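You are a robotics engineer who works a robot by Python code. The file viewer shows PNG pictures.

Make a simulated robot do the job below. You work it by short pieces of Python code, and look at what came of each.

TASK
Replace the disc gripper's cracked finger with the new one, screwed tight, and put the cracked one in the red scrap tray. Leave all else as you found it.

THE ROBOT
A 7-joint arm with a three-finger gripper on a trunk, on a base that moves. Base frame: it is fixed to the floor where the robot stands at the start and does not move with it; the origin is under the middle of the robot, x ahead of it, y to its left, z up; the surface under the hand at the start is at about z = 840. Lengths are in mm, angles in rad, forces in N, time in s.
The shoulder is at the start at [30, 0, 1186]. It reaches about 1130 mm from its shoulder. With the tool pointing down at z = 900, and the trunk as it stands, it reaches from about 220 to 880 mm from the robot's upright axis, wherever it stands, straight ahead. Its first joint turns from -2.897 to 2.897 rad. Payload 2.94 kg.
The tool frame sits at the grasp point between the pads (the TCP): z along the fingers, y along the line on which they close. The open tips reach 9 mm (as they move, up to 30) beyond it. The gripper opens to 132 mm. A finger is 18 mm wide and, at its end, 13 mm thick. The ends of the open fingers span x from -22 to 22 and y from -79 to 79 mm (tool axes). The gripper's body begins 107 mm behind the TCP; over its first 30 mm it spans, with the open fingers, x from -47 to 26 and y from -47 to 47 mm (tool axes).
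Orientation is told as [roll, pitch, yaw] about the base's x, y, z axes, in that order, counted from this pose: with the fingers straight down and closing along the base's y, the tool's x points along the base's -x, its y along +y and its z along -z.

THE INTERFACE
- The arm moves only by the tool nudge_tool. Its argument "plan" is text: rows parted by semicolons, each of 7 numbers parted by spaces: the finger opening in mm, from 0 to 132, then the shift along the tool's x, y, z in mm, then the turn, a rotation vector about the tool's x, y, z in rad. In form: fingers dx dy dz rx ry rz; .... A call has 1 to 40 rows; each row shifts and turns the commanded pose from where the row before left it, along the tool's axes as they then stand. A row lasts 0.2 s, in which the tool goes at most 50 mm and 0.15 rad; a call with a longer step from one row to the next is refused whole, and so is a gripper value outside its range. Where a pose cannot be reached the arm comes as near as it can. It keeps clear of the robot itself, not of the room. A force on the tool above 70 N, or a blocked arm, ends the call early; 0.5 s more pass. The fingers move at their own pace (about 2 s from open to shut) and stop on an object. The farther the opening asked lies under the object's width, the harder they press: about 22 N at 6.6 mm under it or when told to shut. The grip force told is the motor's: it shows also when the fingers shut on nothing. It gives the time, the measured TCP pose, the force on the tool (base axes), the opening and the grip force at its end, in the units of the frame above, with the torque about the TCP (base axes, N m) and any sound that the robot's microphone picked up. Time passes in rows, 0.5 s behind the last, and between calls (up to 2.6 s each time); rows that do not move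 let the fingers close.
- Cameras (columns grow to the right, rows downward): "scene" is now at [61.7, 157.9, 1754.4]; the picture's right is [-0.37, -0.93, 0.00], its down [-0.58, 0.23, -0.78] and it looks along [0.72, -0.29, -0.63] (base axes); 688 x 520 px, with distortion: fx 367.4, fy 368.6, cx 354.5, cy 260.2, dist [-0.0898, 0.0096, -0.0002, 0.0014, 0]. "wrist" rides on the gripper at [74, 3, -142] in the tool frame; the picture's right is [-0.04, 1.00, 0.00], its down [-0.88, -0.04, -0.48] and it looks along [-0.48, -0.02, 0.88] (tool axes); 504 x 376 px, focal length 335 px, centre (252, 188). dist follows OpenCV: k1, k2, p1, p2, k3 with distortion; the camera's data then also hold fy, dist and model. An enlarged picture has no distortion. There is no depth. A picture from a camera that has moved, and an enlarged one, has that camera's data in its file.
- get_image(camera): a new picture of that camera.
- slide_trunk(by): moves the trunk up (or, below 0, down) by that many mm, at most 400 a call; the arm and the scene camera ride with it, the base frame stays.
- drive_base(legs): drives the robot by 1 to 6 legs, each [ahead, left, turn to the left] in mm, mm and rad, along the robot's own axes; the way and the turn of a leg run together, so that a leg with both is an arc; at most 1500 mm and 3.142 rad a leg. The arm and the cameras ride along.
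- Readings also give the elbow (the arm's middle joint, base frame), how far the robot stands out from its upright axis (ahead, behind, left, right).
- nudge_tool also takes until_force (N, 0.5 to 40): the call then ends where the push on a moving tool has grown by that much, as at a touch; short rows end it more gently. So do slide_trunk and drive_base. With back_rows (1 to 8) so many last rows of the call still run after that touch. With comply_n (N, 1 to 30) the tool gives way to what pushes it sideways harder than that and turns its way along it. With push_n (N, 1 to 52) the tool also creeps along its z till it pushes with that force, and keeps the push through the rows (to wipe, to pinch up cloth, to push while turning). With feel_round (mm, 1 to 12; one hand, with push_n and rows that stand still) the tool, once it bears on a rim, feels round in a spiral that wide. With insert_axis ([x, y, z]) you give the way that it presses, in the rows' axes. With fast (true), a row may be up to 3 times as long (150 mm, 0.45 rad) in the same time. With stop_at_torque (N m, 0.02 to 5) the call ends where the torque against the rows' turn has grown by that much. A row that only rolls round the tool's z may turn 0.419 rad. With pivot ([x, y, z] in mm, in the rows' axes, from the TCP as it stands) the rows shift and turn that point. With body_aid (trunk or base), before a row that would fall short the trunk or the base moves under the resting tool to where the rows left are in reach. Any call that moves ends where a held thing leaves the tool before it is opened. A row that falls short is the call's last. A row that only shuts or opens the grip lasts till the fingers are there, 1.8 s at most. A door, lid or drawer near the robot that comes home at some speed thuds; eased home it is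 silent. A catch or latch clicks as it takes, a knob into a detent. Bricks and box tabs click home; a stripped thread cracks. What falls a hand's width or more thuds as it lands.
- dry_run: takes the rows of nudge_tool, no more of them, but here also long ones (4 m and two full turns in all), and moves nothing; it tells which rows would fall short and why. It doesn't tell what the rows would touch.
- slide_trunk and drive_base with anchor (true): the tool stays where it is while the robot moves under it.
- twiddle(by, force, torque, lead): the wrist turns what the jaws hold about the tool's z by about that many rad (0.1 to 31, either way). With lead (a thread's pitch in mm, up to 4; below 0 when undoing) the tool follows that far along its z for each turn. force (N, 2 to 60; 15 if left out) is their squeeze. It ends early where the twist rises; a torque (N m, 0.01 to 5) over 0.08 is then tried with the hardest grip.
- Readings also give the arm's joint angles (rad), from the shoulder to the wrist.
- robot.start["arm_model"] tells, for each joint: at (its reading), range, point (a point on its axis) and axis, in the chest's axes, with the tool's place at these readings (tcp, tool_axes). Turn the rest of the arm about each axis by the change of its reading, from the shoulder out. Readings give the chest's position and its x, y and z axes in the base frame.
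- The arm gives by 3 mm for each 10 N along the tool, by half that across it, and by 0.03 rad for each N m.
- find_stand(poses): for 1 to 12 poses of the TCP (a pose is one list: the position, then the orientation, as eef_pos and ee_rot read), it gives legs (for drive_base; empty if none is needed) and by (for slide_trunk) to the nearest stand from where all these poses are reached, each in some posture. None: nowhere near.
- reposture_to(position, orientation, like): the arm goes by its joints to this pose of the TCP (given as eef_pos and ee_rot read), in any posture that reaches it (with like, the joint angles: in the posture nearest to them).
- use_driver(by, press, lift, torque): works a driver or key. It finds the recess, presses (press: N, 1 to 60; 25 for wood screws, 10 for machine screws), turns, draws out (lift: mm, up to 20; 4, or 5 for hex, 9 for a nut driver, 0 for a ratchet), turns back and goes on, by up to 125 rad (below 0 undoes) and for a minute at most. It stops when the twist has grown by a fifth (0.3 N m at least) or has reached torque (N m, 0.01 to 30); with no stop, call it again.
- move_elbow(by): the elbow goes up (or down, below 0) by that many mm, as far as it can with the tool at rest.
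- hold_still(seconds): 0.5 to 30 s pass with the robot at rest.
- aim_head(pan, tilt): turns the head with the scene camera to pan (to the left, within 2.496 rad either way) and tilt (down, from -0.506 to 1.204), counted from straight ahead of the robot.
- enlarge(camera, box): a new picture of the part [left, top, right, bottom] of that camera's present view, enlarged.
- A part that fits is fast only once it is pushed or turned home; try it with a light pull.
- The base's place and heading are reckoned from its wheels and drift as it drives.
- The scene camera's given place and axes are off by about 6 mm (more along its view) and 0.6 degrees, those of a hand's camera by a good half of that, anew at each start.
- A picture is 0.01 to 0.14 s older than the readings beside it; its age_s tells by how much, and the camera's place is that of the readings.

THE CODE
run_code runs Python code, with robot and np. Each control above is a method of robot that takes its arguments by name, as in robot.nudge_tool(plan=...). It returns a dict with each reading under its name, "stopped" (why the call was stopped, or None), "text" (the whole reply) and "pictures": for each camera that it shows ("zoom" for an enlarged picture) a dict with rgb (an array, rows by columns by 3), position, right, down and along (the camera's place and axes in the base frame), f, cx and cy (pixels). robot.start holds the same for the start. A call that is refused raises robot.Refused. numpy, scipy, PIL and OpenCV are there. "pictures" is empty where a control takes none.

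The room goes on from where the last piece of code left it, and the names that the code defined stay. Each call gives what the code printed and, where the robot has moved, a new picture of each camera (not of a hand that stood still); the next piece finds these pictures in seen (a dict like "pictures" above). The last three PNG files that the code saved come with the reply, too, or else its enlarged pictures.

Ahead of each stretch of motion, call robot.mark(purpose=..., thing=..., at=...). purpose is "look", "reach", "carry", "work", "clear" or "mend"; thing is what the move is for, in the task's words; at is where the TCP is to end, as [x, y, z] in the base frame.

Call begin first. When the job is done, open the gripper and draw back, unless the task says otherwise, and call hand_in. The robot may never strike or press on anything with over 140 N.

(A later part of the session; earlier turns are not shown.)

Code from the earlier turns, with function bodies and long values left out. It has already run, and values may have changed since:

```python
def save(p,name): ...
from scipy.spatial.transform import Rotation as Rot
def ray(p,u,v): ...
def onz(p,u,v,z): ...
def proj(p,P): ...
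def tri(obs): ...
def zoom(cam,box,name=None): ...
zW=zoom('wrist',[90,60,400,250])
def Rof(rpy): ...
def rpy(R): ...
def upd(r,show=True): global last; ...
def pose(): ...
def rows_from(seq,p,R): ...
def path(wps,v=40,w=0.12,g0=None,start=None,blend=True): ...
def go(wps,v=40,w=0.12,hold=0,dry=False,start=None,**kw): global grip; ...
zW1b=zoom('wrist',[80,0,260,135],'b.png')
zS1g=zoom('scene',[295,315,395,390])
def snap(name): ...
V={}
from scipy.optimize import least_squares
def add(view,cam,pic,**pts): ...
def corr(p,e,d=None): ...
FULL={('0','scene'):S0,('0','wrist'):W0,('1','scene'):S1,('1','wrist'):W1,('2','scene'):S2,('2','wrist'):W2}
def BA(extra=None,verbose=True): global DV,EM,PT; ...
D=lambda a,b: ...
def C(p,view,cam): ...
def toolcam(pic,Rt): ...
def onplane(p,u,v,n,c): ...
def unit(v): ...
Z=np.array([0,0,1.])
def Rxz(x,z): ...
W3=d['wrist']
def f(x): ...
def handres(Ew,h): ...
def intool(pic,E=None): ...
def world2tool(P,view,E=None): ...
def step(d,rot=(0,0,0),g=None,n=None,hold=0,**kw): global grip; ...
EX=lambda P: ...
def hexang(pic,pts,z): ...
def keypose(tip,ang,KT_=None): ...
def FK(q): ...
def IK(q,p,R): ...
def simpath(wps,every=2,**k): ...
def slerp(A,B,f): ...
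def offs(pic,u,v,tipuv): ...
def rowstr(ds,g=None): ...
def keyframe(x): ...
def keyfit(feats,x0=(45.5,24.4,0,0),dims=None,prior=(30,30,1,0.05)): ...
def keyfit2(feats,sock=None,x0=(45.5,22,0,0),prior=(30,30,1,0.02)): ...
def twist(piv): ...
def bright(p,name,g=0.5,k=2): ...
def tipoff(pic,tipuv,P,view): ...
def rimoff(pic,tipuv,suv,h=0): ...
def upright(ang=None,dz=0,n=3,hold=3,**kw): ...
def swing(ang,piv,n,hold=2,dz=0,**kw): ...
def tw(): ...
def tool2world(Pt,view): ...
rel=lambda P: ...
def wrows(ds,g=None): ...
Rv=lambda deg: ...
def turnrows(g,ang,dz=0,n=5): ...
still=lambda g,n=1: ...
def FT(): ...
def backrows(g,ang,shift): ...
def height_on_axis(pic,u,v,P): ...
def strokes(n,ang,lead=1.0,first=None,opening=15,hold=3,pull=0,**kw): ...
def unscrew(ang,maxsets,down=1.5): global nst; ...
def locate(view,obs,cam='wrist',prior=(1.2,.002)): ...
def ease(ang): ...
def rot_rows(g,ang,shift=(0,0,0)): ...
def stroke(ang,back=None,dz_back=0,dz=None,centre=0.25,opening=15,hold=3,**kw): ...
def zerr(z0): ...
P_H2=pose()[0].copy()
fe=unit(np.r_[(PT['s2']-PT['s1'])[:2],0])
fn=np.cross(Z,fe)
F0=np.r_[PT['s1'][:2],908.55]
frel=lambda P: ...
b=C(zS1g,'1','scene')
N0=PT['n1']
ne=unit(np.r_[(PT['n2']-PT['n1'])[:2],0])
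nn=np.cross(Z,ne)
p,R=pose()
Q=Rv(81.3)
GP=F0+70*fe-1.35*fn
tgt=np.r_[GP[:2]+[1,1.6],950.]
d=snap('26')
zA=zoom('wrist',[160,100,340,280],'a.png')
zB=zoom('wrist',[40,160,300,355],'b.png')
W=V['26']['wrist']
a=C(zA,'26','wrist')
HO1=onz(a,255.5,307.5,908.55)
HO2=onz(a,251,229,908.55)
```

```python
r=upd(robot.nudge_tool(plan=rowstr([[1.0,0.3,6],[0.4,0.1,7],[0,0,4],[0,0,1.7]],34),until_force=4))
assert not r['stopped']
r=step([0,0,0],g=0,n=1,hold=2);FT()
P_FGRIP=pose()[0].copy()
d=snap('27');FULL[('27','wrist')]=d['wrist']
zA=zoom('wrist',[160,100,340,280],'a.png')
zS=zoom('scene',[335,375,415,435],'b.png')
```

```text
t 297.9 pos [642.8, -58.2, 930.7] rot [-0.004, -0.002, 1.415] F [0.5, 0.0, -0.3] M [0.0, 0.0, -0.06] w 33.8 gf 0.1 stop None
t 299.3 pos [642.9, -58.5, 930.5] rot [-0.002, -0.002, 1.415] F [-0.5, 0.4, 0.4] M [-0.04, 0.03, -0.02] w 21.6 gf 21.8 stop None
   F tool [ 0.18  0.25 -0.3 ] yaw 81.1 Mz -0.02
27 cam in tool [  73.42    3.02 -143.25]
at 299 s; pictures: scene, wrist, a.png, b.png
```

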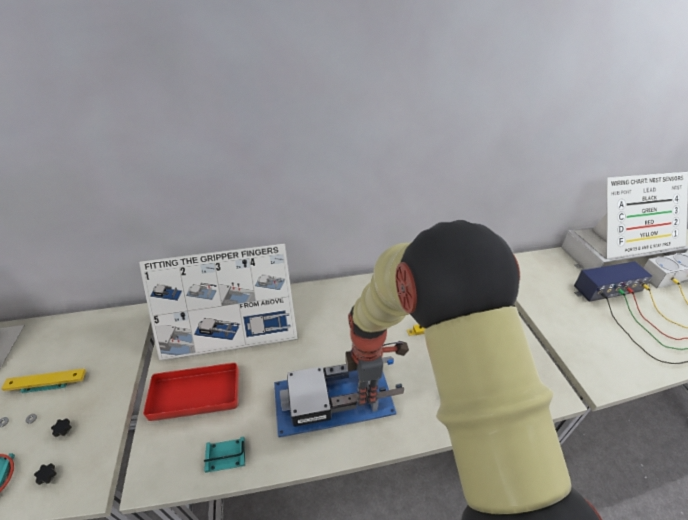

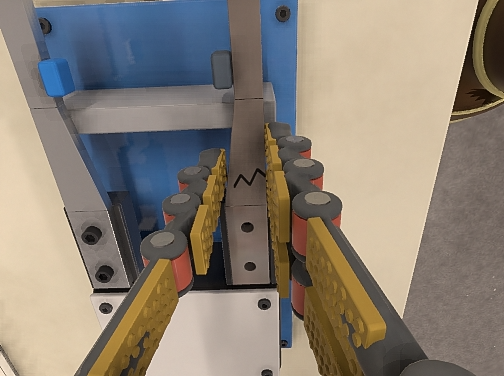

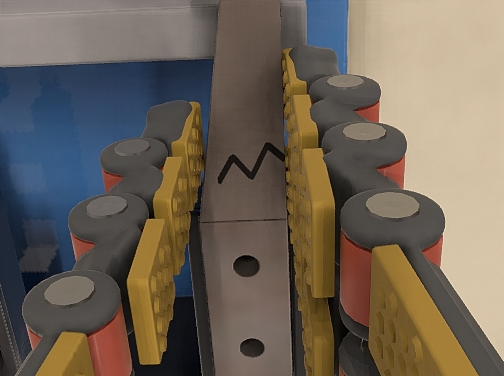

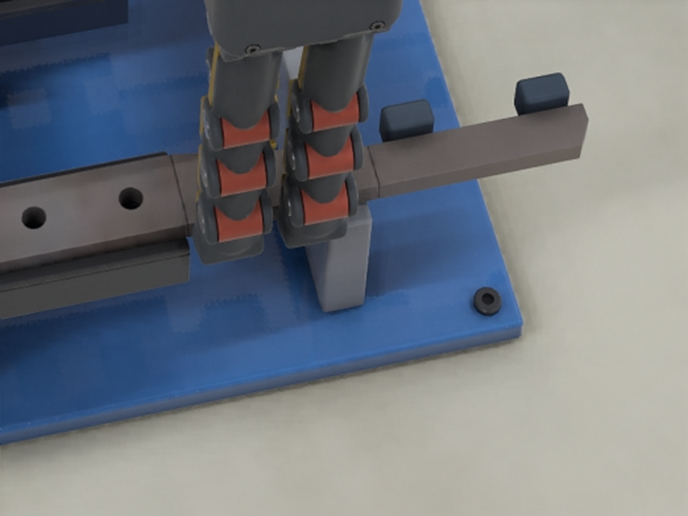

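```python
robot.mark(purpose='carry',thing='cracked finger',at=[865,370,880])
r=upd(robot.nudge_tool(plan=rowstr([[0,0,-2],[0,0,-5],[0,0,-10],[0,0,-14],[0,0,-9]],0)))
d=snap('28');FULL[('28','wrist')]=d['wrist']
zS=zoom('scene',[130,345,255,440],'a.png')
zS2=zoom('scene',[315,375,385,425],'b.png')
save(W3,'c.png')
```

```text
t 300.7 pos [641.9, -58.3, 971.4] rot [-0.002, -0.002, 1.415] F [-0.8, 0.8, -2.2] M [0.02, 0.0, 0.0] w 21.6 gf 22.1 stop None
28 cam in tool [  73.51    1.69 -142.65]
at 301 s; pictures: scene, wrist, a.png, b.png, c.png
```

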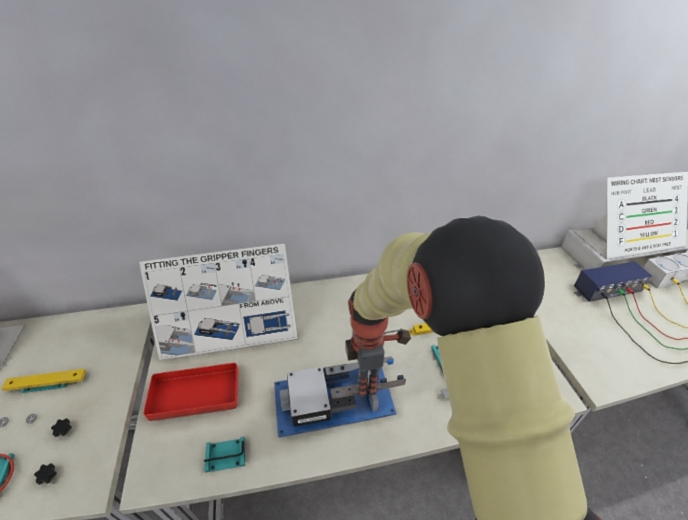

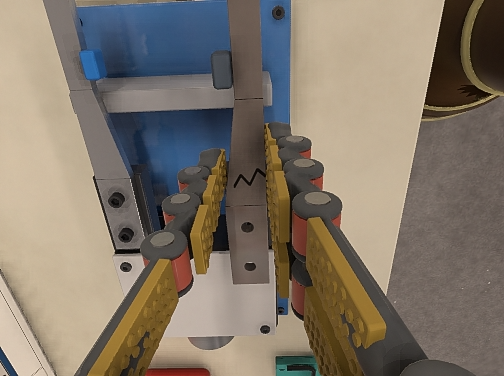

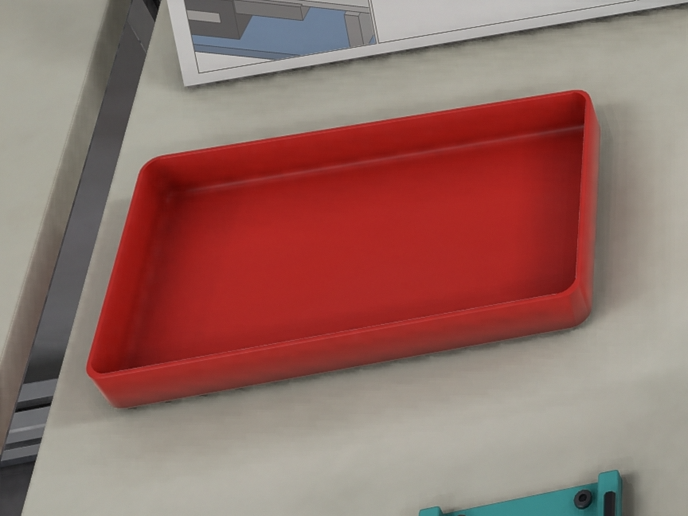

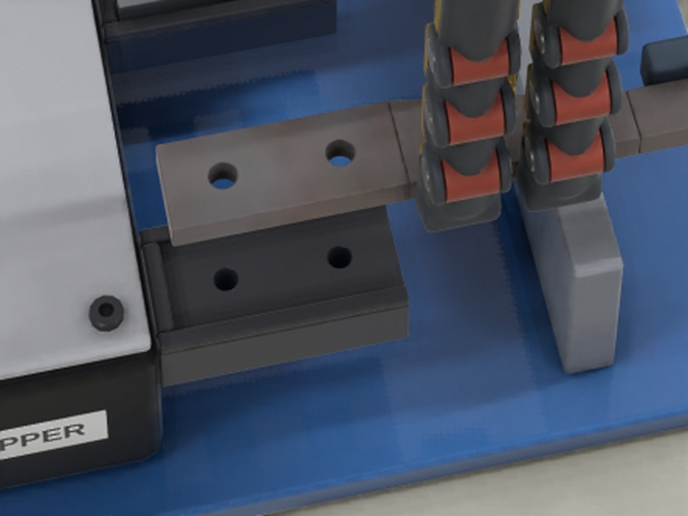

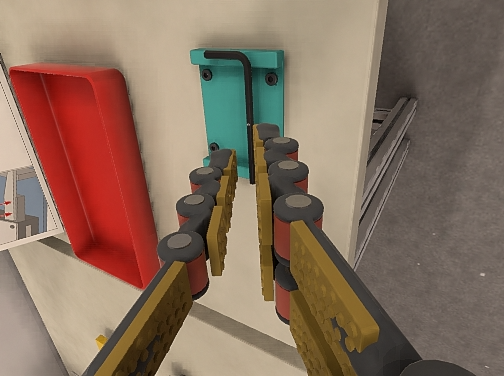

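```python
a=corr(zS,EM['scene']);b=C(W3,'3','wrist')
cs=[tri([(a,*u),(b,*v)]) for u,v in [((589,91),(8,66)),((581,290),(114,71)),((86,375),(149,291)),((145,160),(72,254))]]
for c_ in cs: print(c_)
zt=np.mean([c_[0][2] for c_ in cs]);cor=np.array([onz(a,*u,zt) for u in [(591,90),(583,292),(85,378),(143,157)]]);print(cor,cor.mean(0))
dirv=unit(cor[3]+cor[2]-cor[0]-cor[1]);print(dirv,np.degrees(np.arctan2(dirv[1],dirv[0])),np.linalg.norm(cor[3]-cor[0]),np.linalg.norm(cor[1]-cor[0]))
Sx=corr(V['28']['scene'],EM['scene']);print('sheet foot',onz(Sx,160,360,842),onz(Sx,298,338,842))
```

```text
(array([886.46, 236.04, 872.72]), [0.8, 0.8])
(array([792.37, 259.43, 827.42]), [1.69, 1.69])
(array([804.15, 494.62, 869.27]), [3.0, 3.0])
(array([925.67, 467.06, 876.1 ]), [2.55, 2.55])
[[895.98 236.66 861.38]
 [769.14 256.52 861.38]
 [810.67 496.14 861.38]
 [939.12 475.57 861.38]] [853.73 366.23 861.38]
[0.17 0.98 0.  ] 79.96476084576447 242.77171623655804 128.391912662487
sheet foot [998.47 460.01 842.  ] [939.58  43.74 842.  ]
at 301 s; pictures: none, as the robot has not moved
```

```python
p,R=pose();Q=Rv(80.5)
q=np.array([845.,374,900])
r=go([(p+[25,60,20],Q,0),(q+[-22,-55,70],Q,0),(q+[0,0,38],Q,0),(q,Q,0)])
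assert not r['stopped']
zS=zoom('scene',[130,330,255,440],'a.png')
```

```text
t 304.9 pos [844.4, 374.2, 898.6] rot [-0.001, 0.001, 1.407] F [0.5, 0.1, -2.1] M [0.03, -0.03, 0.01] w 21.6 gf 22.3 stop None
at 305 s; pictures: scene, wrist, a.png
```

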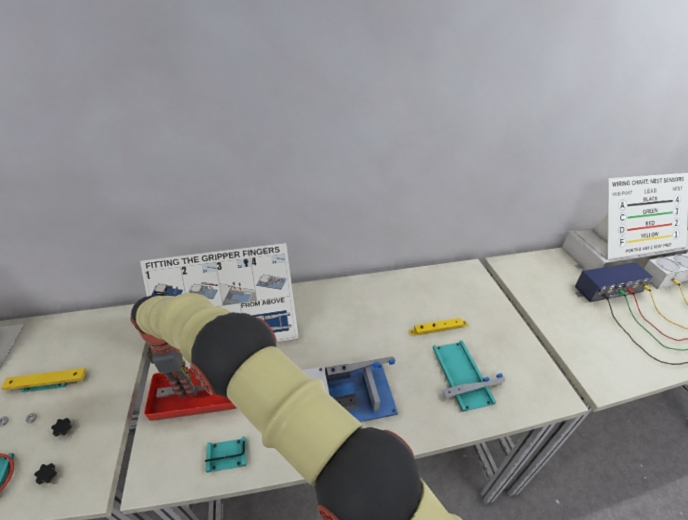

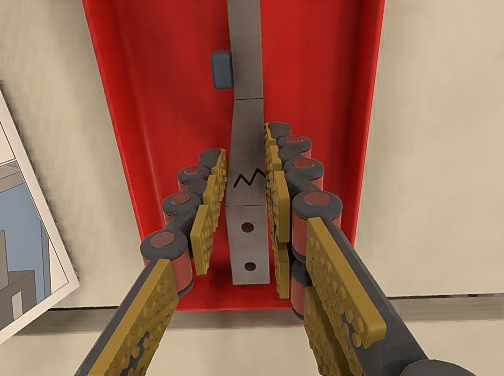

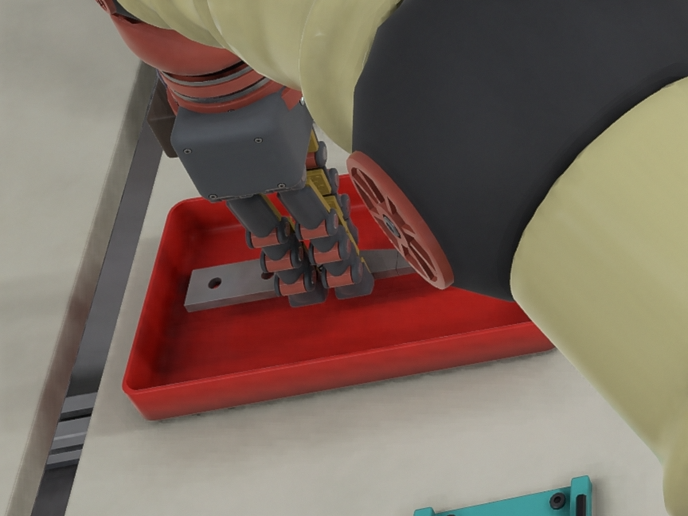

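```python
r=upd(robot.nudge_tool(plan=rowstr([[0,0,8],[0,0,8],[0,0,4]]+[[0,0,2]]*6,0),until_force=3))
if r['stopped']:
    p,R=pose()
    robot.mark(purpose='clear',thing='cracked finger',at=(p+[0,0,50]).tolist())
    r=upd(robot.nudge_tool(plan='34 0 0 0 0 0 0; 34 0 0 -5 0 0 0; 34 0 0 -15 0 0 0; 34 0 0 -22 0 0 0; 34 0 0 -13 0 0 0'));grip=34
    zS=zoom('scene',[395,325,520,425],'a.png')
    SN=robot.get_image(camera='scene')['pictures']['scene']
```

```text
t 307.4 pos [844.0, 375.7, 876.1] rot [-0.001, 0.001, 1.407] F [-0.6, 0.6, -1.6] M [-0.01, 0.02, -0.01] w 21.6 gf 21.4 stop stopped in row 9: the force on the tool changed by as much as was asked; the commanded pose now lies on the row's line, as far along as the tool got
t 309.3 pos [846.7, 372.9, 929.8] rot [0.0, 0.002, 1.407] F [0.7, -0.3, 1.0] M [-0.02, -0.01, 0.0] w 34.0 gf 0.0 stop None
at 309 s; pictures: scene, wrist, a.png
```

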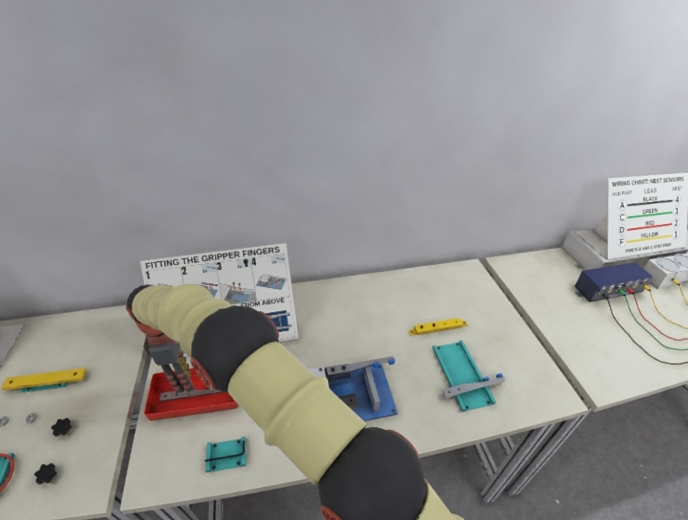

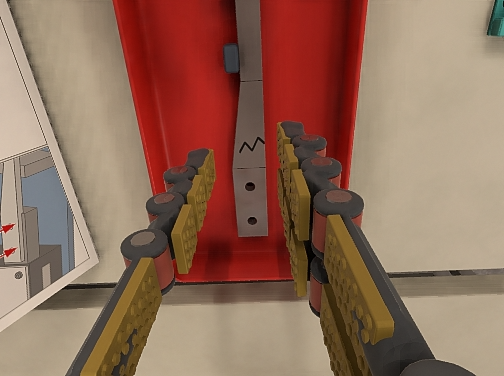

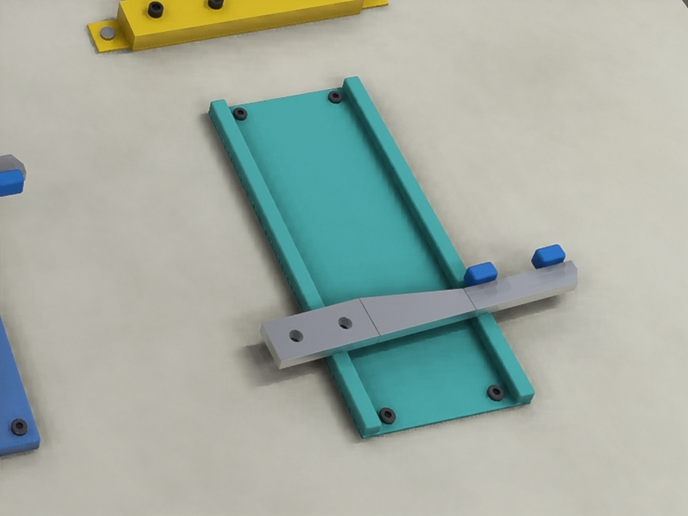

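```python
p,R=pose();Q=Rv(84.7)
NP=N0+70*ne-1.35*nn;tgt=np.r_[NP[:2]+[1,1.6],903.]
robot.mark(purpose='reach',thing='new finger',at=(tgt-[0,0,20]).tolist())
r=go([(p+[-35,-80,50],R,34),([660,-150,985],Q,34),(tgt+[10,35,45],Q,34),(tgt+[0,0,10],Q,34),(tgt,Q,34)],v=42)
d=snap('29');FULL[('29','wrist')]=d['wrist']
zA=zoom('wrist',[160,100,340,280],'a.png')
zB=zoom('wrist',[190,0,390,150],'b.png')
```

```text
t 314.9 pos [588.2, -353.2, 900.5] rot [0.004, -0.002, 1.476] F [-0.1, 0.1, 0.5] M [-0.01, -0.03, 0.06] w 34.0 gf 0.1 stop None
29 cam in tool [  72.33    2.6  -141.94]
at 315 s; pictures: scene, wrist, a.png, b.png
```

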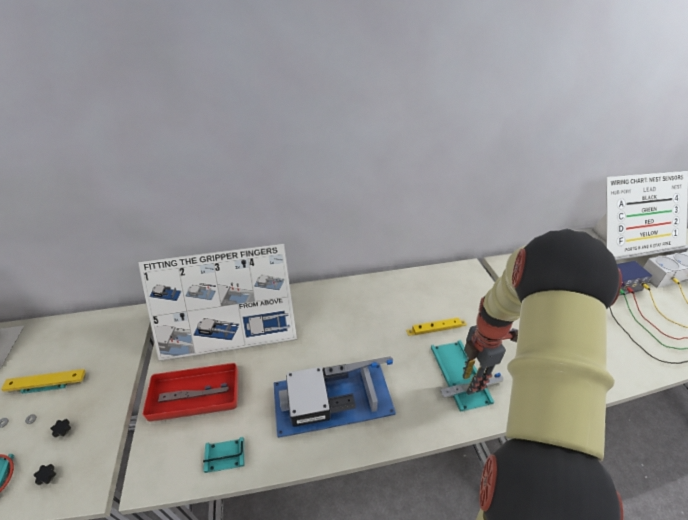

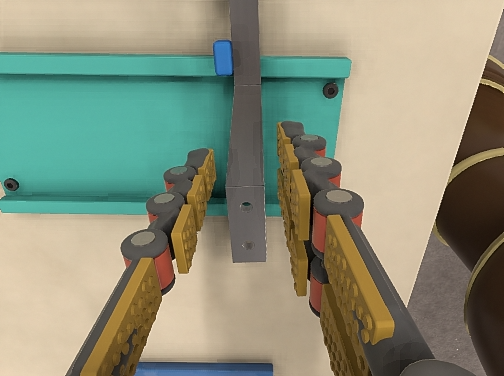

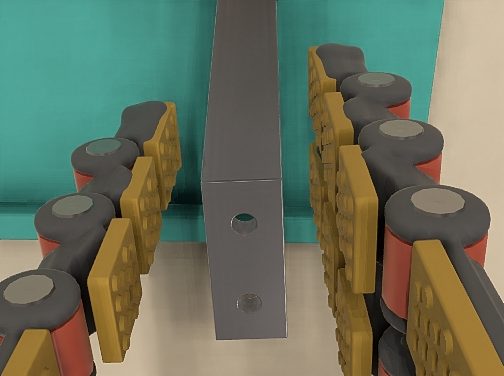

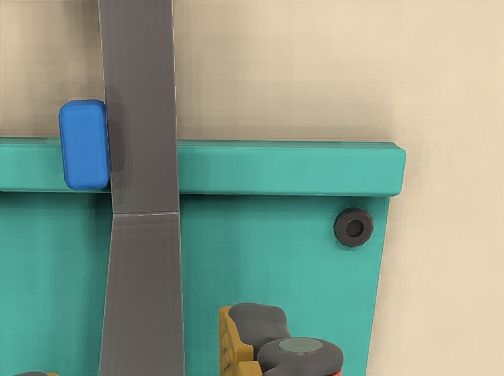

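```python
def fingerfit(obs,free_tilt=False):
    def T(x,e,n,z=0): return np.array(x[:3])+Rot.from_euler('xyz',[x[4],x[5],x[3]]).apply([e,-n,z])
    def res(x):
        r=[]
        for (e,n),p,u,v in obs: r+=list(proj(intool(p),T(x,e,n))-[u,v])
        return r+[x[4]/(0.05 if free_tilt else 0.002),x[5]/(0.05 if free_tilt else 0.002)]
    s=least_squares(res,[-70,0,40,0,0,0]);x=s.x
    print('hole1',x[:3],'yaw,roll,pitch',np.degrees(x[3:]),'grip pt',T(x,70,-1.35),'rms',np.sqrt(np.mean(s.fun**2)).round(2));return x,T
xn,T_=fingerfit([((0,0),zA,249,302.5),((30,0),zA,244,224),((45,11.8),zA,203,181),((45,-11.8),zA,282,180),((-14.8,11.8),zA,216,338),((-14.8,-11.8),zA,287,337),((105,1.8),zB,113,214),((105,-11.8),zB,179,212)])
W26=V['26']['wrist'];z26=lambda u,v:(160+(u+0.5)*240/504-30-0.5+0,0)
print(zA['f'],zA['cx'],zA['cy'])
zA26=dict(zA)
xo,_=fingerfit([((0,0),zA26,255.5,307.5),((30,0),zA26,251,229),((45,11.8),zA26,209,187),((45,-11.8),zA26,289,185),((-14.8,11.8),zA26,222,343),((-14.8,-11.8),zA26,293,342),((105,1.8),W26,238.5,90),((105,-11.8),W26,265,89)])
```

```text
hole1 [-66.48  -2.26  43.48] yaw,roll,pitch [-0.02 -0.02  0.03] grip pt [ 3.52 -0.94 43.45] rms 0.76
699.9 256.2 183.8
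hole1 [-68.94  -0.39  44.04] yaw,roll,pitch [ 0.11 -0.01  0.  ] grip pt [ 1.06  1.1  44.03] rms 0.33
at 315 s; pictures: none, as the robot has not moved
```

```python
r=upd(robot.nudge_tool(plan=rowstr([[2.0,-0.7,6],[1.2,-0.4,7],[0,0,3.6],[0,0,1.5]],34),until_force=4))
assert not r['stopped']
r=step([0,0,0],g=0,n=1,hold=2);FT()
robot.mark(purpose='carry',thing='new finger',at=P_FGRIP.tolist())
r=upd(robot.nudge_tool(plan=rowstr([[0,0,-3],[0,0,-8],[0,0,-14],[0,0,-10]],0)))
d=snap('30');FULL[('30','wrist')]=d['wrist']
zA=zoom('wrist',[160,120,340,300],'a.png')
zB=zoom('wrist',[190,0,390,150],'b.png')
```

```text
t 316.2 pos [588.5, -358.1, 882.5] rot [0.004, -0.004, 1.476] F [-0.4, -0.7, 0.3] M [-0.03, -0.01, 0.0] w 34.0 gf 0.0 stop None
t 317.6 pos [588.9, -357.8, 882.6] rot [0.004, -0.004, 1.476] F [-0.2, 0.6, 0.1] M [-0.04, 0.07, 0.01] w 21.1 gf 21.9 stop None
   F tool [-0.1   0.08  0.01] yaw 84.6 Mz 0.01
t 318.9 pos [589.7, -356.8, 915.8] rot [0.005, -0.004, 1.476] F [0.2, 0.2, -2.3] M [-0.01, 0.02, 0.01] w 21.1 gf 22.0 stop None
30 cam in tool [  74.82    2.39 -143.49]
at 319 s; pictures: scene, wrist, a.png, b.png
```

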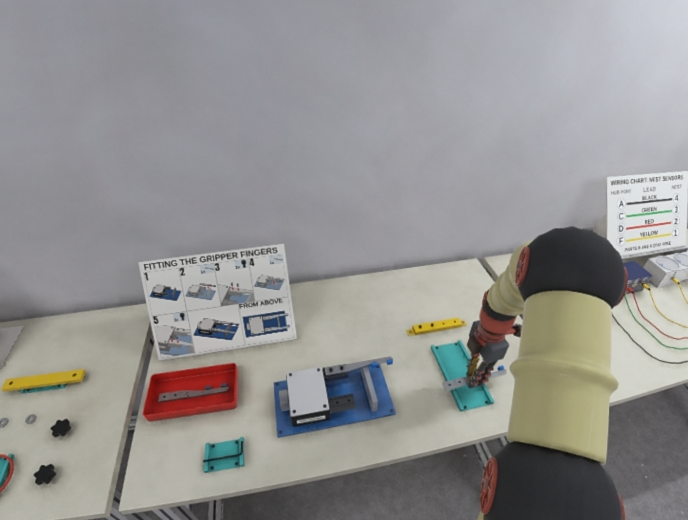

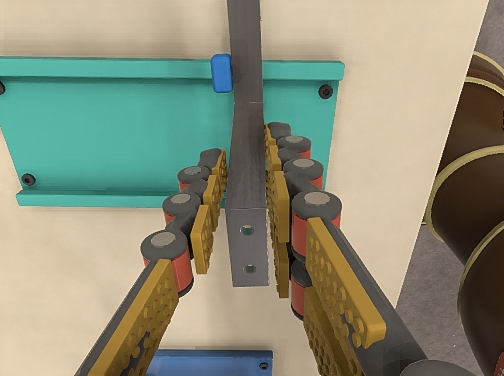

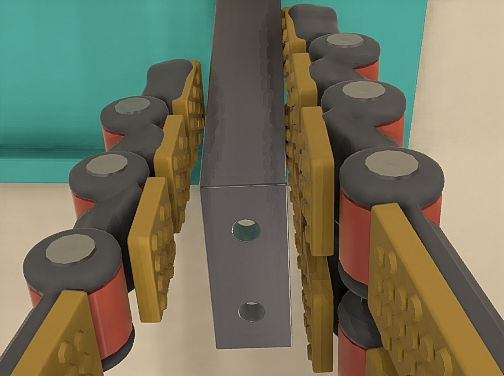

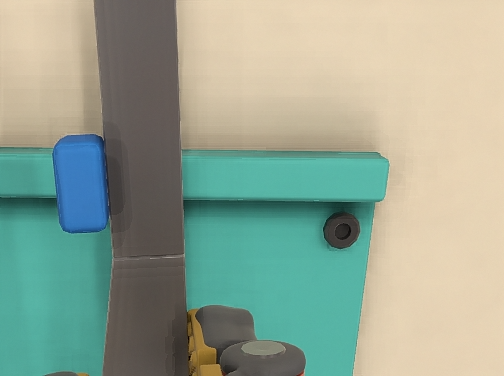

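```python
xn,T_=fingerfit([((0,0),zA,251,311.5),((30,0),zA,246,230),((45,11.8),zA,201,186),((45,-11.8),zA,286,185),((-14.8,11.8),zA,217,348),((-14.8,-11.8),zA,291,346),((105,1.8),zB,113,258),((105,-11.8),zB,185,255)],free_tilt=True)
z27=dict(zA26);W27=V['27']['wrist']
xo,_=fingerfit([((0,0),z27,252,347.5),((30,0),z27,247,266),((45,11.8),z27,201,222),((45,-11.8),z27,287,220),((105,1.8),W27,234.5,99.5),((105,-11.8),W27,263,98.5)],free_tilt=False)
p,R=pose();Q=Rof([-0.002,-0.002,1.415])
q=P_FGRIP+Q@(xo[:3]-xn[:3])*[1,1,0]+0.5*fe+[0,0,12];print(q)
r=go([(p+[8,45,45],slerp(R,Q,0.3),0),(q+[-6,-40,35],Q,0),(q+[0,0,12],Q,0),(q,Q,0)],v=35)
d=snap('31');FULL[('31','wrist')]=d['wrist']
zA=zoom('wrist',[190,160,310,310],'a.png')
zB=zoom('wrist',[60,180,320,375],'b.png')
zS=zoom('scene',[320,380,370,417],'c.png')
```

```text
hole1 [-70.53  -1.47  24.27] yaw,roll,pitch [-0.06 -1.05  0.64] grip pt [-0.53 -0.19 23.46] rms 0.58
hole1 [-69.67  -1.18  25.59] yaw,roll,pitch [-0.18 -0.01  0.  ] grip pt [ 0.34 -0.06 25.58] rms 0.37
[642.41 -59.8  942.5 ]
t 322.5 pos [640.0, -61.5, 941.7] rot [-0.006, -0.003, 1.416] F [-0.1, -0.9, -1.9] M [0.03, 0.0, -0.02] w 21.1 gf 22.2 stop None
31 cam in tool [  73.46    1.78 -143.43]
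at 323 s; pictures: scene, wrist, a.png, b.png, c.png
```

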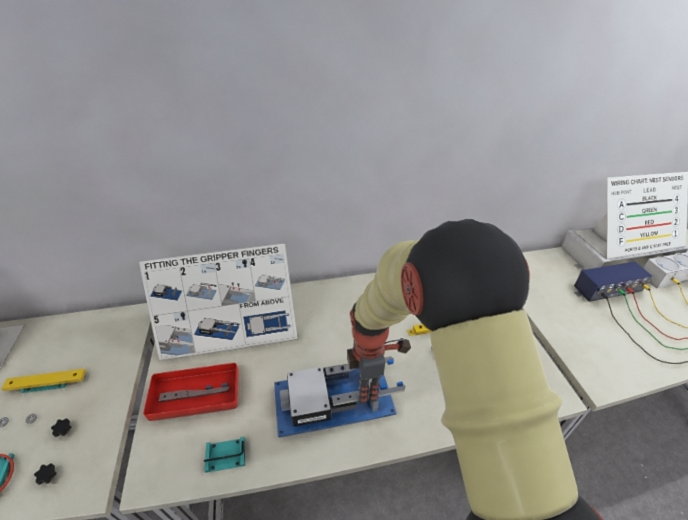

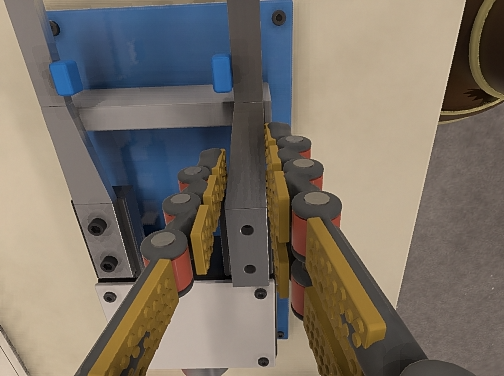

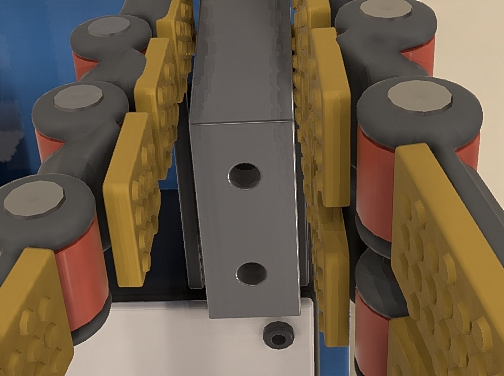

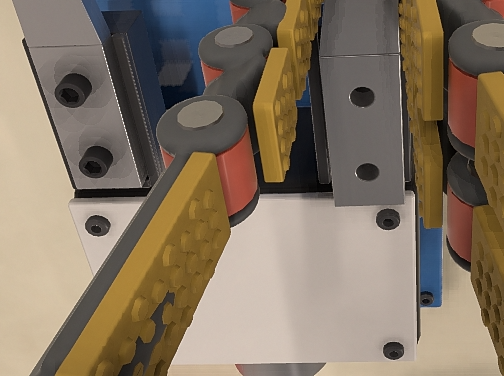

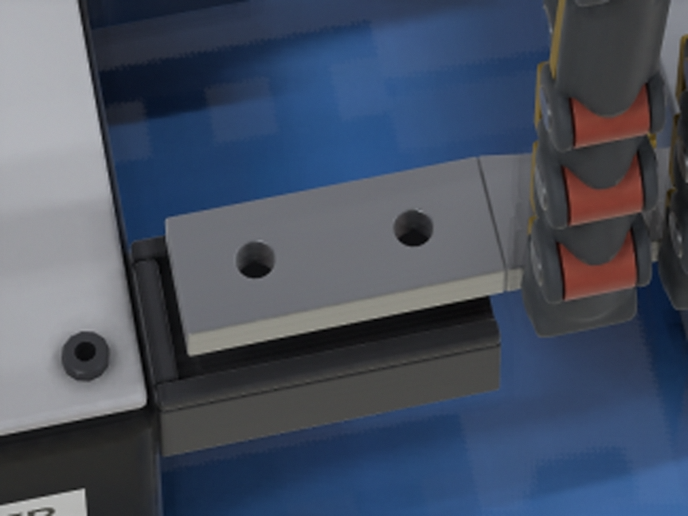

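```python
W=V['31']['wrist']
locate('31',[('f2',zB,68,94),('f1',zB,94,167),('c2',zB,388,220),('c1',zB,393,352),('c3',zB,95,227),('p1',W,278.5,18.5)],prior=(3,.004))
xn,T_=fingerfit([((0,0),zA,250.5,273.5),((30,0),zA,244.5,175.5),((45,11.8),zA,190,123),((45,-11.8),zA,293,121),((-14.8,11.8),zA,209,317),((-14.8,-11.8),zA,299,315),((105,1.8),W,234.5,102.5),((105,-11.8),W,263,101.5)])
for e,Hh in ((0,HO1),(30,HO2)): print(e,world2tool(Hh,'31')-T_(xn,e,0))
# ledge lines
t=intool(zA);zl=world2tool(F0-3*Z,'31')[2];print(zl,[onplane(t,u,v,[0,0,1],zl) for u,v in [(189,287),(202,287),(179,110),(306,285)]])
```

```text
view 31 [-1.34  1.13 -0.29] [-0.18  0.16 -0.02] res [ 2.56  0.65 -2.1  -0.   -1.01  0.37 -0.61  0.03  0.98  0.06 -0.11 -1.98]
hole1 [-71.16  -1.61  25.03] yaw,roll,pitch [ 0.02 -0.01  0.02] grip pt [-1.16 -0.23 25.01] rms 0.51
0 [-0.24 -1.68 11.73]
30 [-0.27 -1.57 11.78]
39.76070801485929 [array([-88.73, -20.01,  39.76]), array([-88.87, -16.39,  39.76]), array([-31.34, -17.59,  39.76]), array([-89.23,  12.54,  39.76])]
at 323 s; pictures: none, as the robot has not moved
```

```python
r=step([0.1,-1.3,6.0],n=3)
d=snap('32');FULL[('32','wrist')]=d['wrist']
zA=zoom('wrist',[190,180,310,330],'a.png')
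zB=zoom('wrist',[60,180,320,375],'b.png')
zS=zoom('scene',[320,380,370,417],'c.png')
```

```text
t 323.6 pos [642.0, -61.6, 937.8] rot [-0.006, -0.003, 1.418] F [0.5, -0.4, -2.4] M [-0.02, 0.04, -0.01] w 21.1 gf 22.2 stop None
32 cam in tool [  73.8     2.8  -141.64]
at 324 s; pictures: scene, wrist, a.png, b.png, c.png
```

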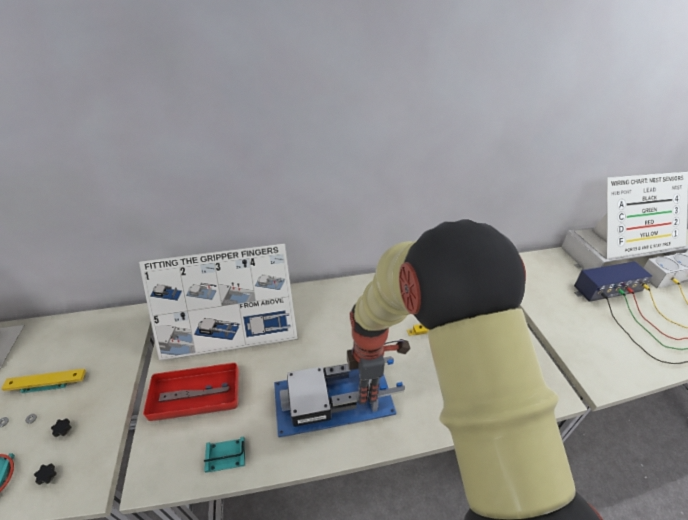

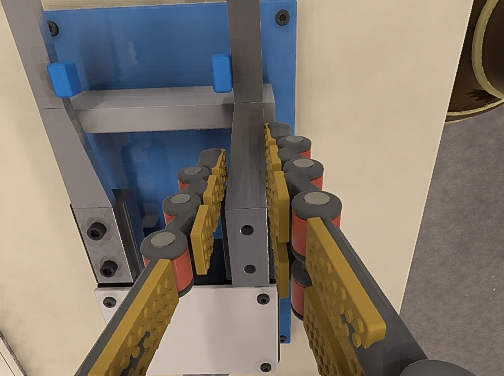

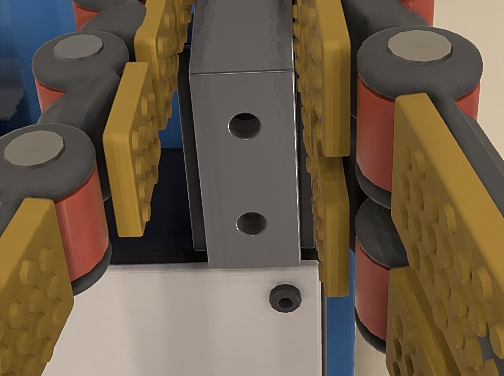

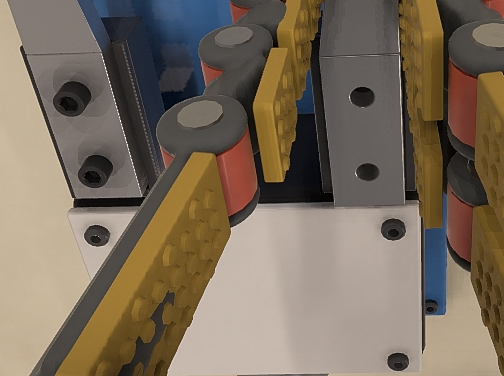

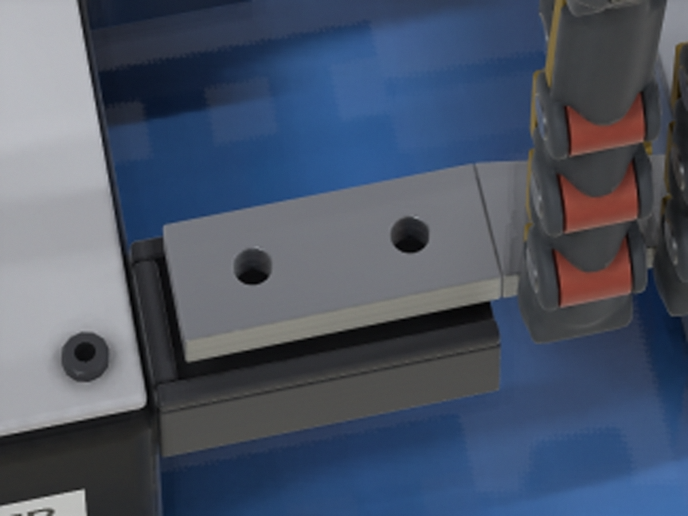

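```python
W=V['32']['wrist']
locate('32',[('f2',zB,67,102),('f1',zB,92,176),('c2',zB,393,230),('c1',zB,398,363),('c3',zB,95,237),('p1',W,282.5,17.5)],prior=(3,.004))
o=world2tool(HO1,'32')-T_(xn,0,0);print(o,world2tool(HO2,'32')-T_(xn,30,0))
if np.abs(o[:2]).max()<0.9:
    r=upd(robot.nudge_tool(plan=rowstr([[o[0]+0.2,o[1]*0.5,1.2]]+[[0,0,1.2]]*8,0),until_force=5))
    d=snap('33');FULL[('33','wrist')]=d['wrist']
    zA=zoom('wrist',[190,180,310,330],'a.png')
    zB=zoom('wrist',[60,180,320,375],'b.png')
    zS=zoom('scene',[320,380,370,417],'c.png')
```

```text
view 32 [-0.7   1.71  0.13] [-0.16  0.11 -0.12] res [ 1.74  0.74 -0.24  0.29 -0.36  0.3  -1.01  0.2  -0.24 -0.51 -0.4  -1.84]
[0.29 0.21 6.44] [0.25 0.32 6.49]
t 325.6 pos [642.2, -61.6, 932.2] rot [-0.006, -0.003, 1.418] F [-1.2, 0.3, -2.3] M [0.01, 0.0, 0.0] w 21.1 gf 22.1 stop stopped in row 7: the force on the tool changed by as much as was asked; the commanded pose now lies on the row's line, as far along as the tool got
33 cam in tool [  73.34    3.16 -142.54]
at 326 s; pictures: scene, wrist, a.png, b.png, c.png
```

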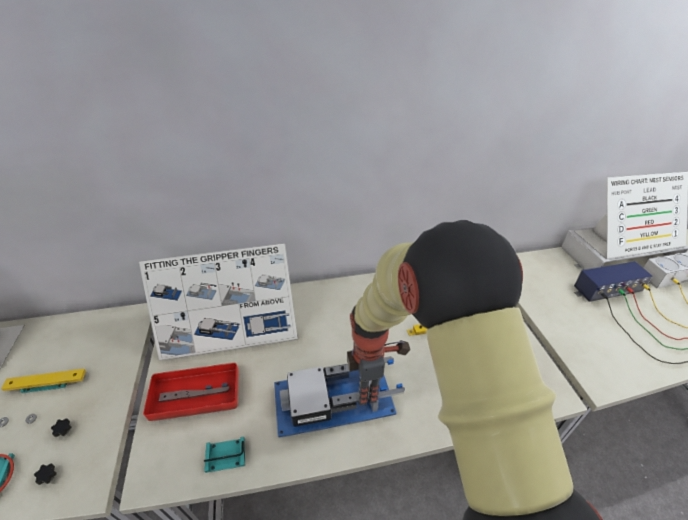

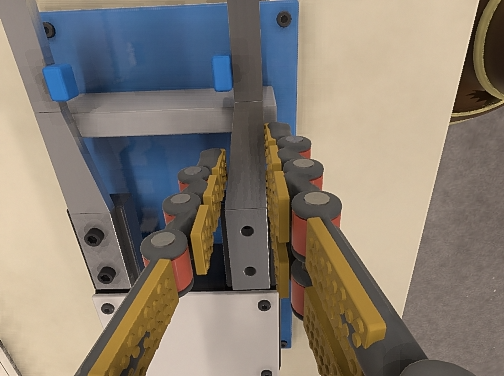

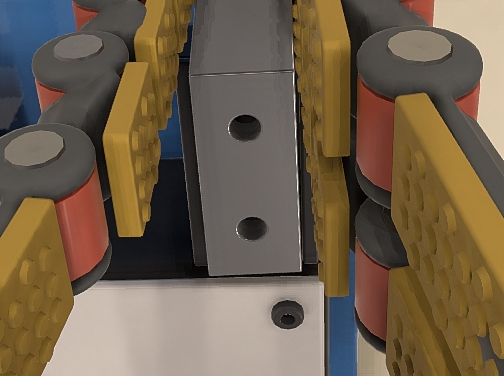

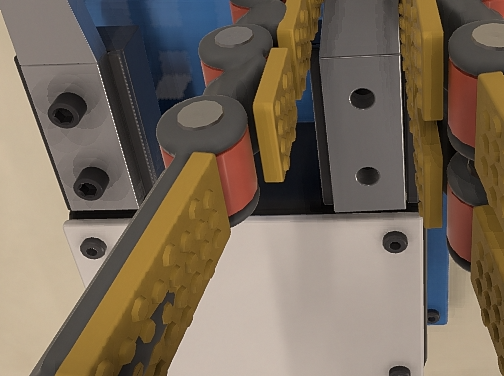

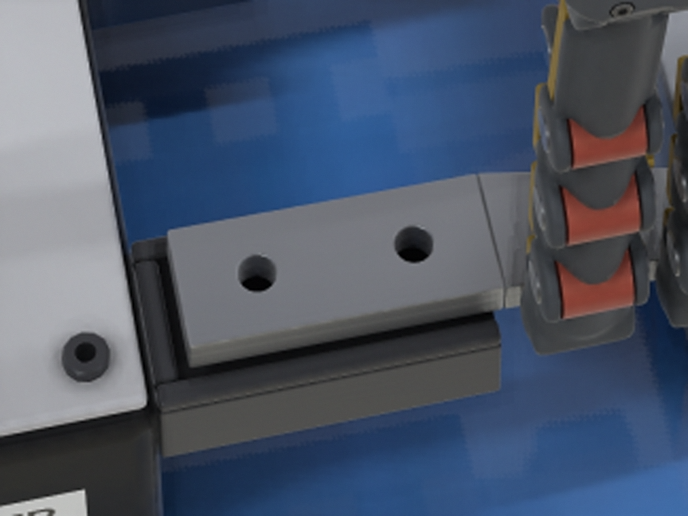

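```python
W=V['33']['wrist']
locate('33',[('f2',zB,63,114),('f1',zB,89,188),('c2',zB,395,243),('c3',zB,91,250),('p1',W,283.5,19.5)],prior=(3,.004))
zT=zoom('wrist',[190,0,390,150])
x2,T2=fingerfit([((0,0),zA,252,229),((30,0),zA,245,128),((45,11.8),zA,190,75),((45,-11.8),zA,293,71),((-14.8,11.8),zA,209,275),((-14.8,-11.8),zA,301,272),((105,1.8),W,234.5,101.5),((105,-11.8),W,263,100.5)],free_tilt=True)
for e,Hh in ((0,HO1),(30,HO2)): print(e,world2tool(Hh,'33')-T2(x2,e,0))
locate('33',[('c2',zS,85,351)],cam='scene',prior=(3,.001))
a=C(zS,'33','scene');b=C(zA,'33','wrist')
for n,u,v in [('h1',(258,273),(252,229)),('h2',(414,244),(245,128)),('root out',(188,347),(301,272)),('root in',(167,231),(209,275)),('joint out',(503,288),(293,71)),('joint in',(477,174),(190,75))]:
    P,e=tri([(a,*u),(b,*v)]);print(n,frel(P),e)
zA2=zoom('wrist',[210,240,300,308]);bright(zA2,'a.png',k=2)
bright(zS,'b.png',k=1)
```

```text
view 33 [0.15 0.54 0.45] [-0.27  0.09 -0.  ] res [ 1.41  0.38 -1.37  1.17 -0.91 -0.12  0.54 -0.91  0.38 -1.11]
hole1 [-70.46  -1.29  22.16] yaw,roll,pitch [-0.22  0.1  -1.46] grip pt [-0.48 -0.2  23.95] rms 0.37
0 [-1.43  0.38  4.5 ]
30 [-1.45  0.64  3.87]
view 33 [-1.14 -0.18 -0.6 ] [-0.    0.01 -0.  ] res [0.03 0.05]
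h1 [ 1.59 -0.33  4.44] [0.37, 0.37]
h2 [31.42 -0.11  3.33] [0.35, 0.35]
root out [-13.66 -12.1    4.16] [0.23, 0.23]
root in [-13.51  11.55   4.49] [0.3, 0.3]
joint out [ 45.92 -11.71   2.23] [0.36, 0.36]
joint in [46.23 11.61  3.08] [0.3, 0.3]
at 326 s; pictures: a.png, b.png
```

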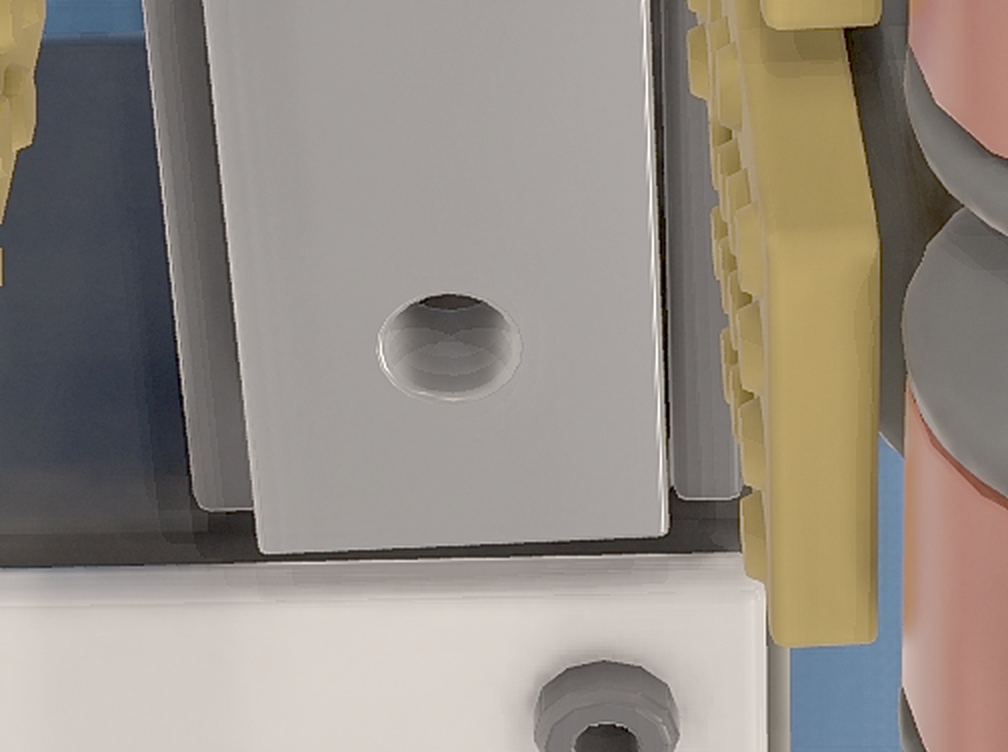

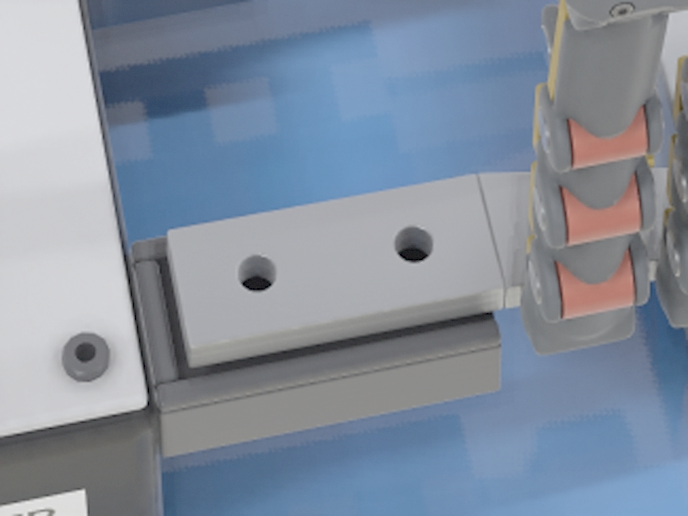

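```python
r=upd(robot.nudge_tool(plan=rowstr([[-0.2,0.35,0.3],[-0.2,0.3,0.3]]+[[0,0,0.6]]*5+[[0,0,0]]*2,0),until_force=5));FT()
d=snap('34');FULL[('34','wrist')]=d['wrist']
zA=zoom('wrist',[190,180,310,330]);zA2=zoom('wrist',[210,240,300,308]);bright(zA2,'a.png',k=1)
zB=zoom('wrist',[60,180,320,375],'b.png')
zS=zoom('scene',[320,380,370,417]);bright(zS,'c.png',g=0.7,k=1)
```

```text
t 327.5 pos [642.1, -59.4, 930.7] rot [-0.006, -0.001, 1.416] F [1.1, 1.0, 1.3] M [-0.04, 0.04, -0.03] w 21.1 gf 22.2 stop None
   F tool [-0.47 -0.74 -2.03] yaw 81.1 Mz -0.03
34 cam in tool [  75.35    2.95 -143.6 ]
at 328 s; pictures: scene, wrist, a.png, b.png, c.png
```

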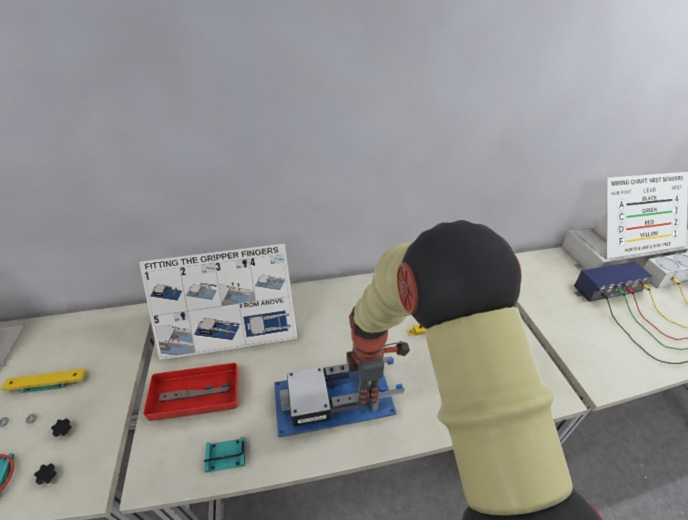

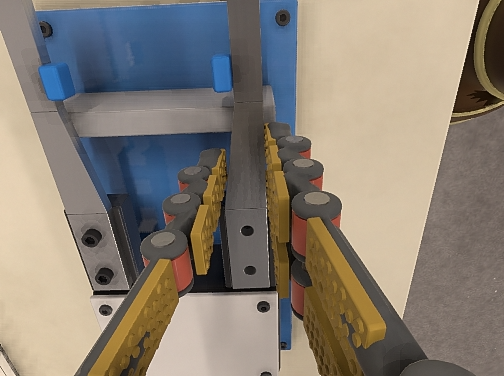

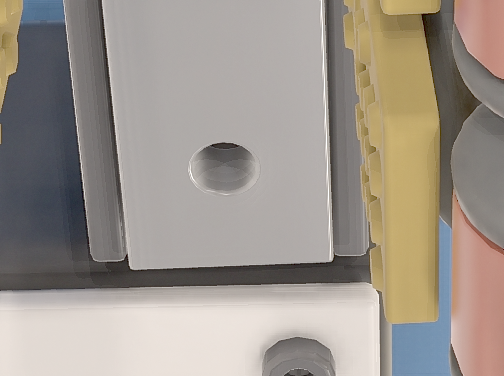

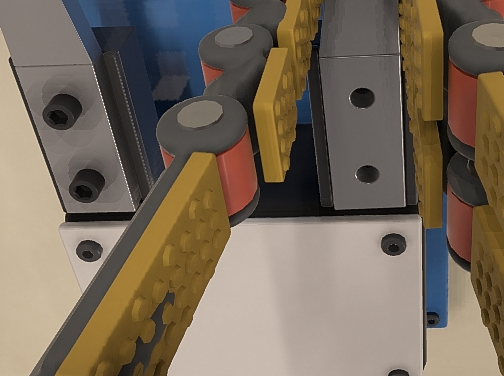

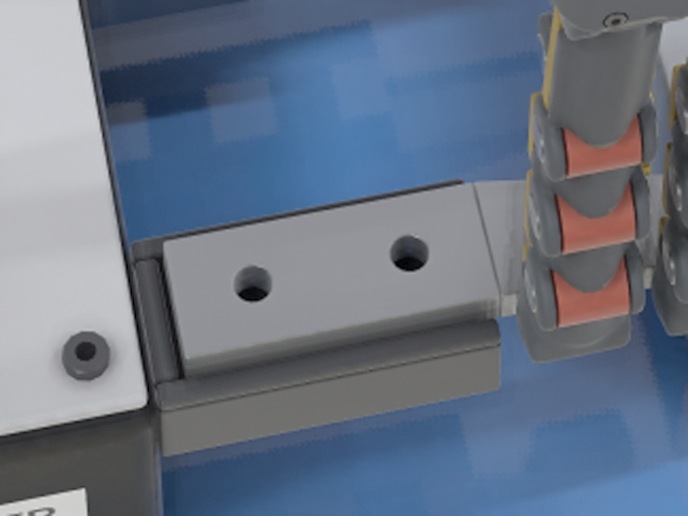

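```python
W=V['34']['wrist']
locate('34',[('f2',zB,58,116),('f1',zB,85,190),('c2',zB,394,246),('c3',zB,87,253),('p1',W,282.5,18)],prior=(3,.004))
x2,T2=fingerfit([((0,0),zA2,224,169),((0,0),zB,367,174),((30,0),zB,362.5,98.5),((45,11.8),zB,320,58),((45,-11.8),zB,399,56),((-14.8,11.8),zA2,130,270),((-14.8,-11.8),zA2,333,262),((105,1.8),W,234.5,102),((105,-11.8),W,263,101)],free_tilt=True)
for e,Hh in ((0,HO1),(30,HO2)): print(e,world2tool(Hh,'34')-T2(x2,e,0))
locate('34',[('c2',zS,86,351)],cam='scene',prior=(3,.001))
a=C(zS,'34','scene');b=C(zB,'34','wrist')
for n,u,v in [('h1',(252.5,283),(367,174)),('h2',(409,253),(362.5,98.5))]:
    P,e=tri([(a,*u),(b,*v)]);print(n,frel(P),e)
```

```text
view 34 [-0.22  1.43 -0.92] [-0.26  0.09 -0.07] res [ 1.57 -0.11 -1.85  1.89 -1.06 -0.36  0.88 -0.99  0.65 -0.94]
hole1 [-70.04  -1.25  22.27] yaw,roll,pitch [-0.22  0.53  0.02] grip pt [-0.04 -0.17 22.26] rms 0.53
0 [-0.96 -0.11  2.39]
30 [-0.99  0.11  2.6 ]
view 34 [-0.98 -0.04 -0.54] [ 0.    0.01 -0.  ] res [0.02 0.05]
h1 [ 0.41 -0.4   1.25] [0.21, 0.21]
h2 [30.29 -0.57  1.22] [0.24, 0.24]
at 328 s; pictures: none, as the robot has not moved
```

```python
r=upd(robot.nudge_tool(plan=rowstr([[-0.35,0,0],[-0.35,0,0],[0,0,0],[0,0,0]],0)));FT()
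p,R=pose()
robot.mark(purpose='clear',thing='new finger',at=(p+[0,0,30]).tolist())
r=upd(robot.nudge_tool(plan='32 0 0 0 0 0 0; 32 0 0 -4 0 0 0; 32 0 0 -10 0 0 0; 32 0 0 -8 0 0 0'));grip=32
d=snap('35');FULL[('35','wrist')]=d['wrist']
zA=zoom('wrist',[190,160,310,280],'a.png')
zB=zoom('wrist',[40,160,300,355],'b.png')
zS=zoom('scene',[320,380,370,417]);bright(zS,'c.png',g=0.7,k=1)
```

```text
t 328.4 pos [642.1, -59.5, 930.7] rot [-0.006, -0.001, 1.416] F [1.5, 0.3, 2.0] M [-0.08, 0.05, -0.07] w 21.1 gf 21.9 stop None
   F tool [-0.98 -1.51 -1.92] yaw 81.1 Mz -0.07
t 331.0 pos [642.3, -59.1, 952.3] rot [-0.007, 0.0, 1.415] F [-0.3, -0.1, -1.1] M [0.01, -0.02, -0.01] w 31.3 gf 0.1 stop None
35 cam in tool [  73.62    2.42 -142.32]
at 331 s; pictures: scene, wrist, a.png, b.png, c.png
```

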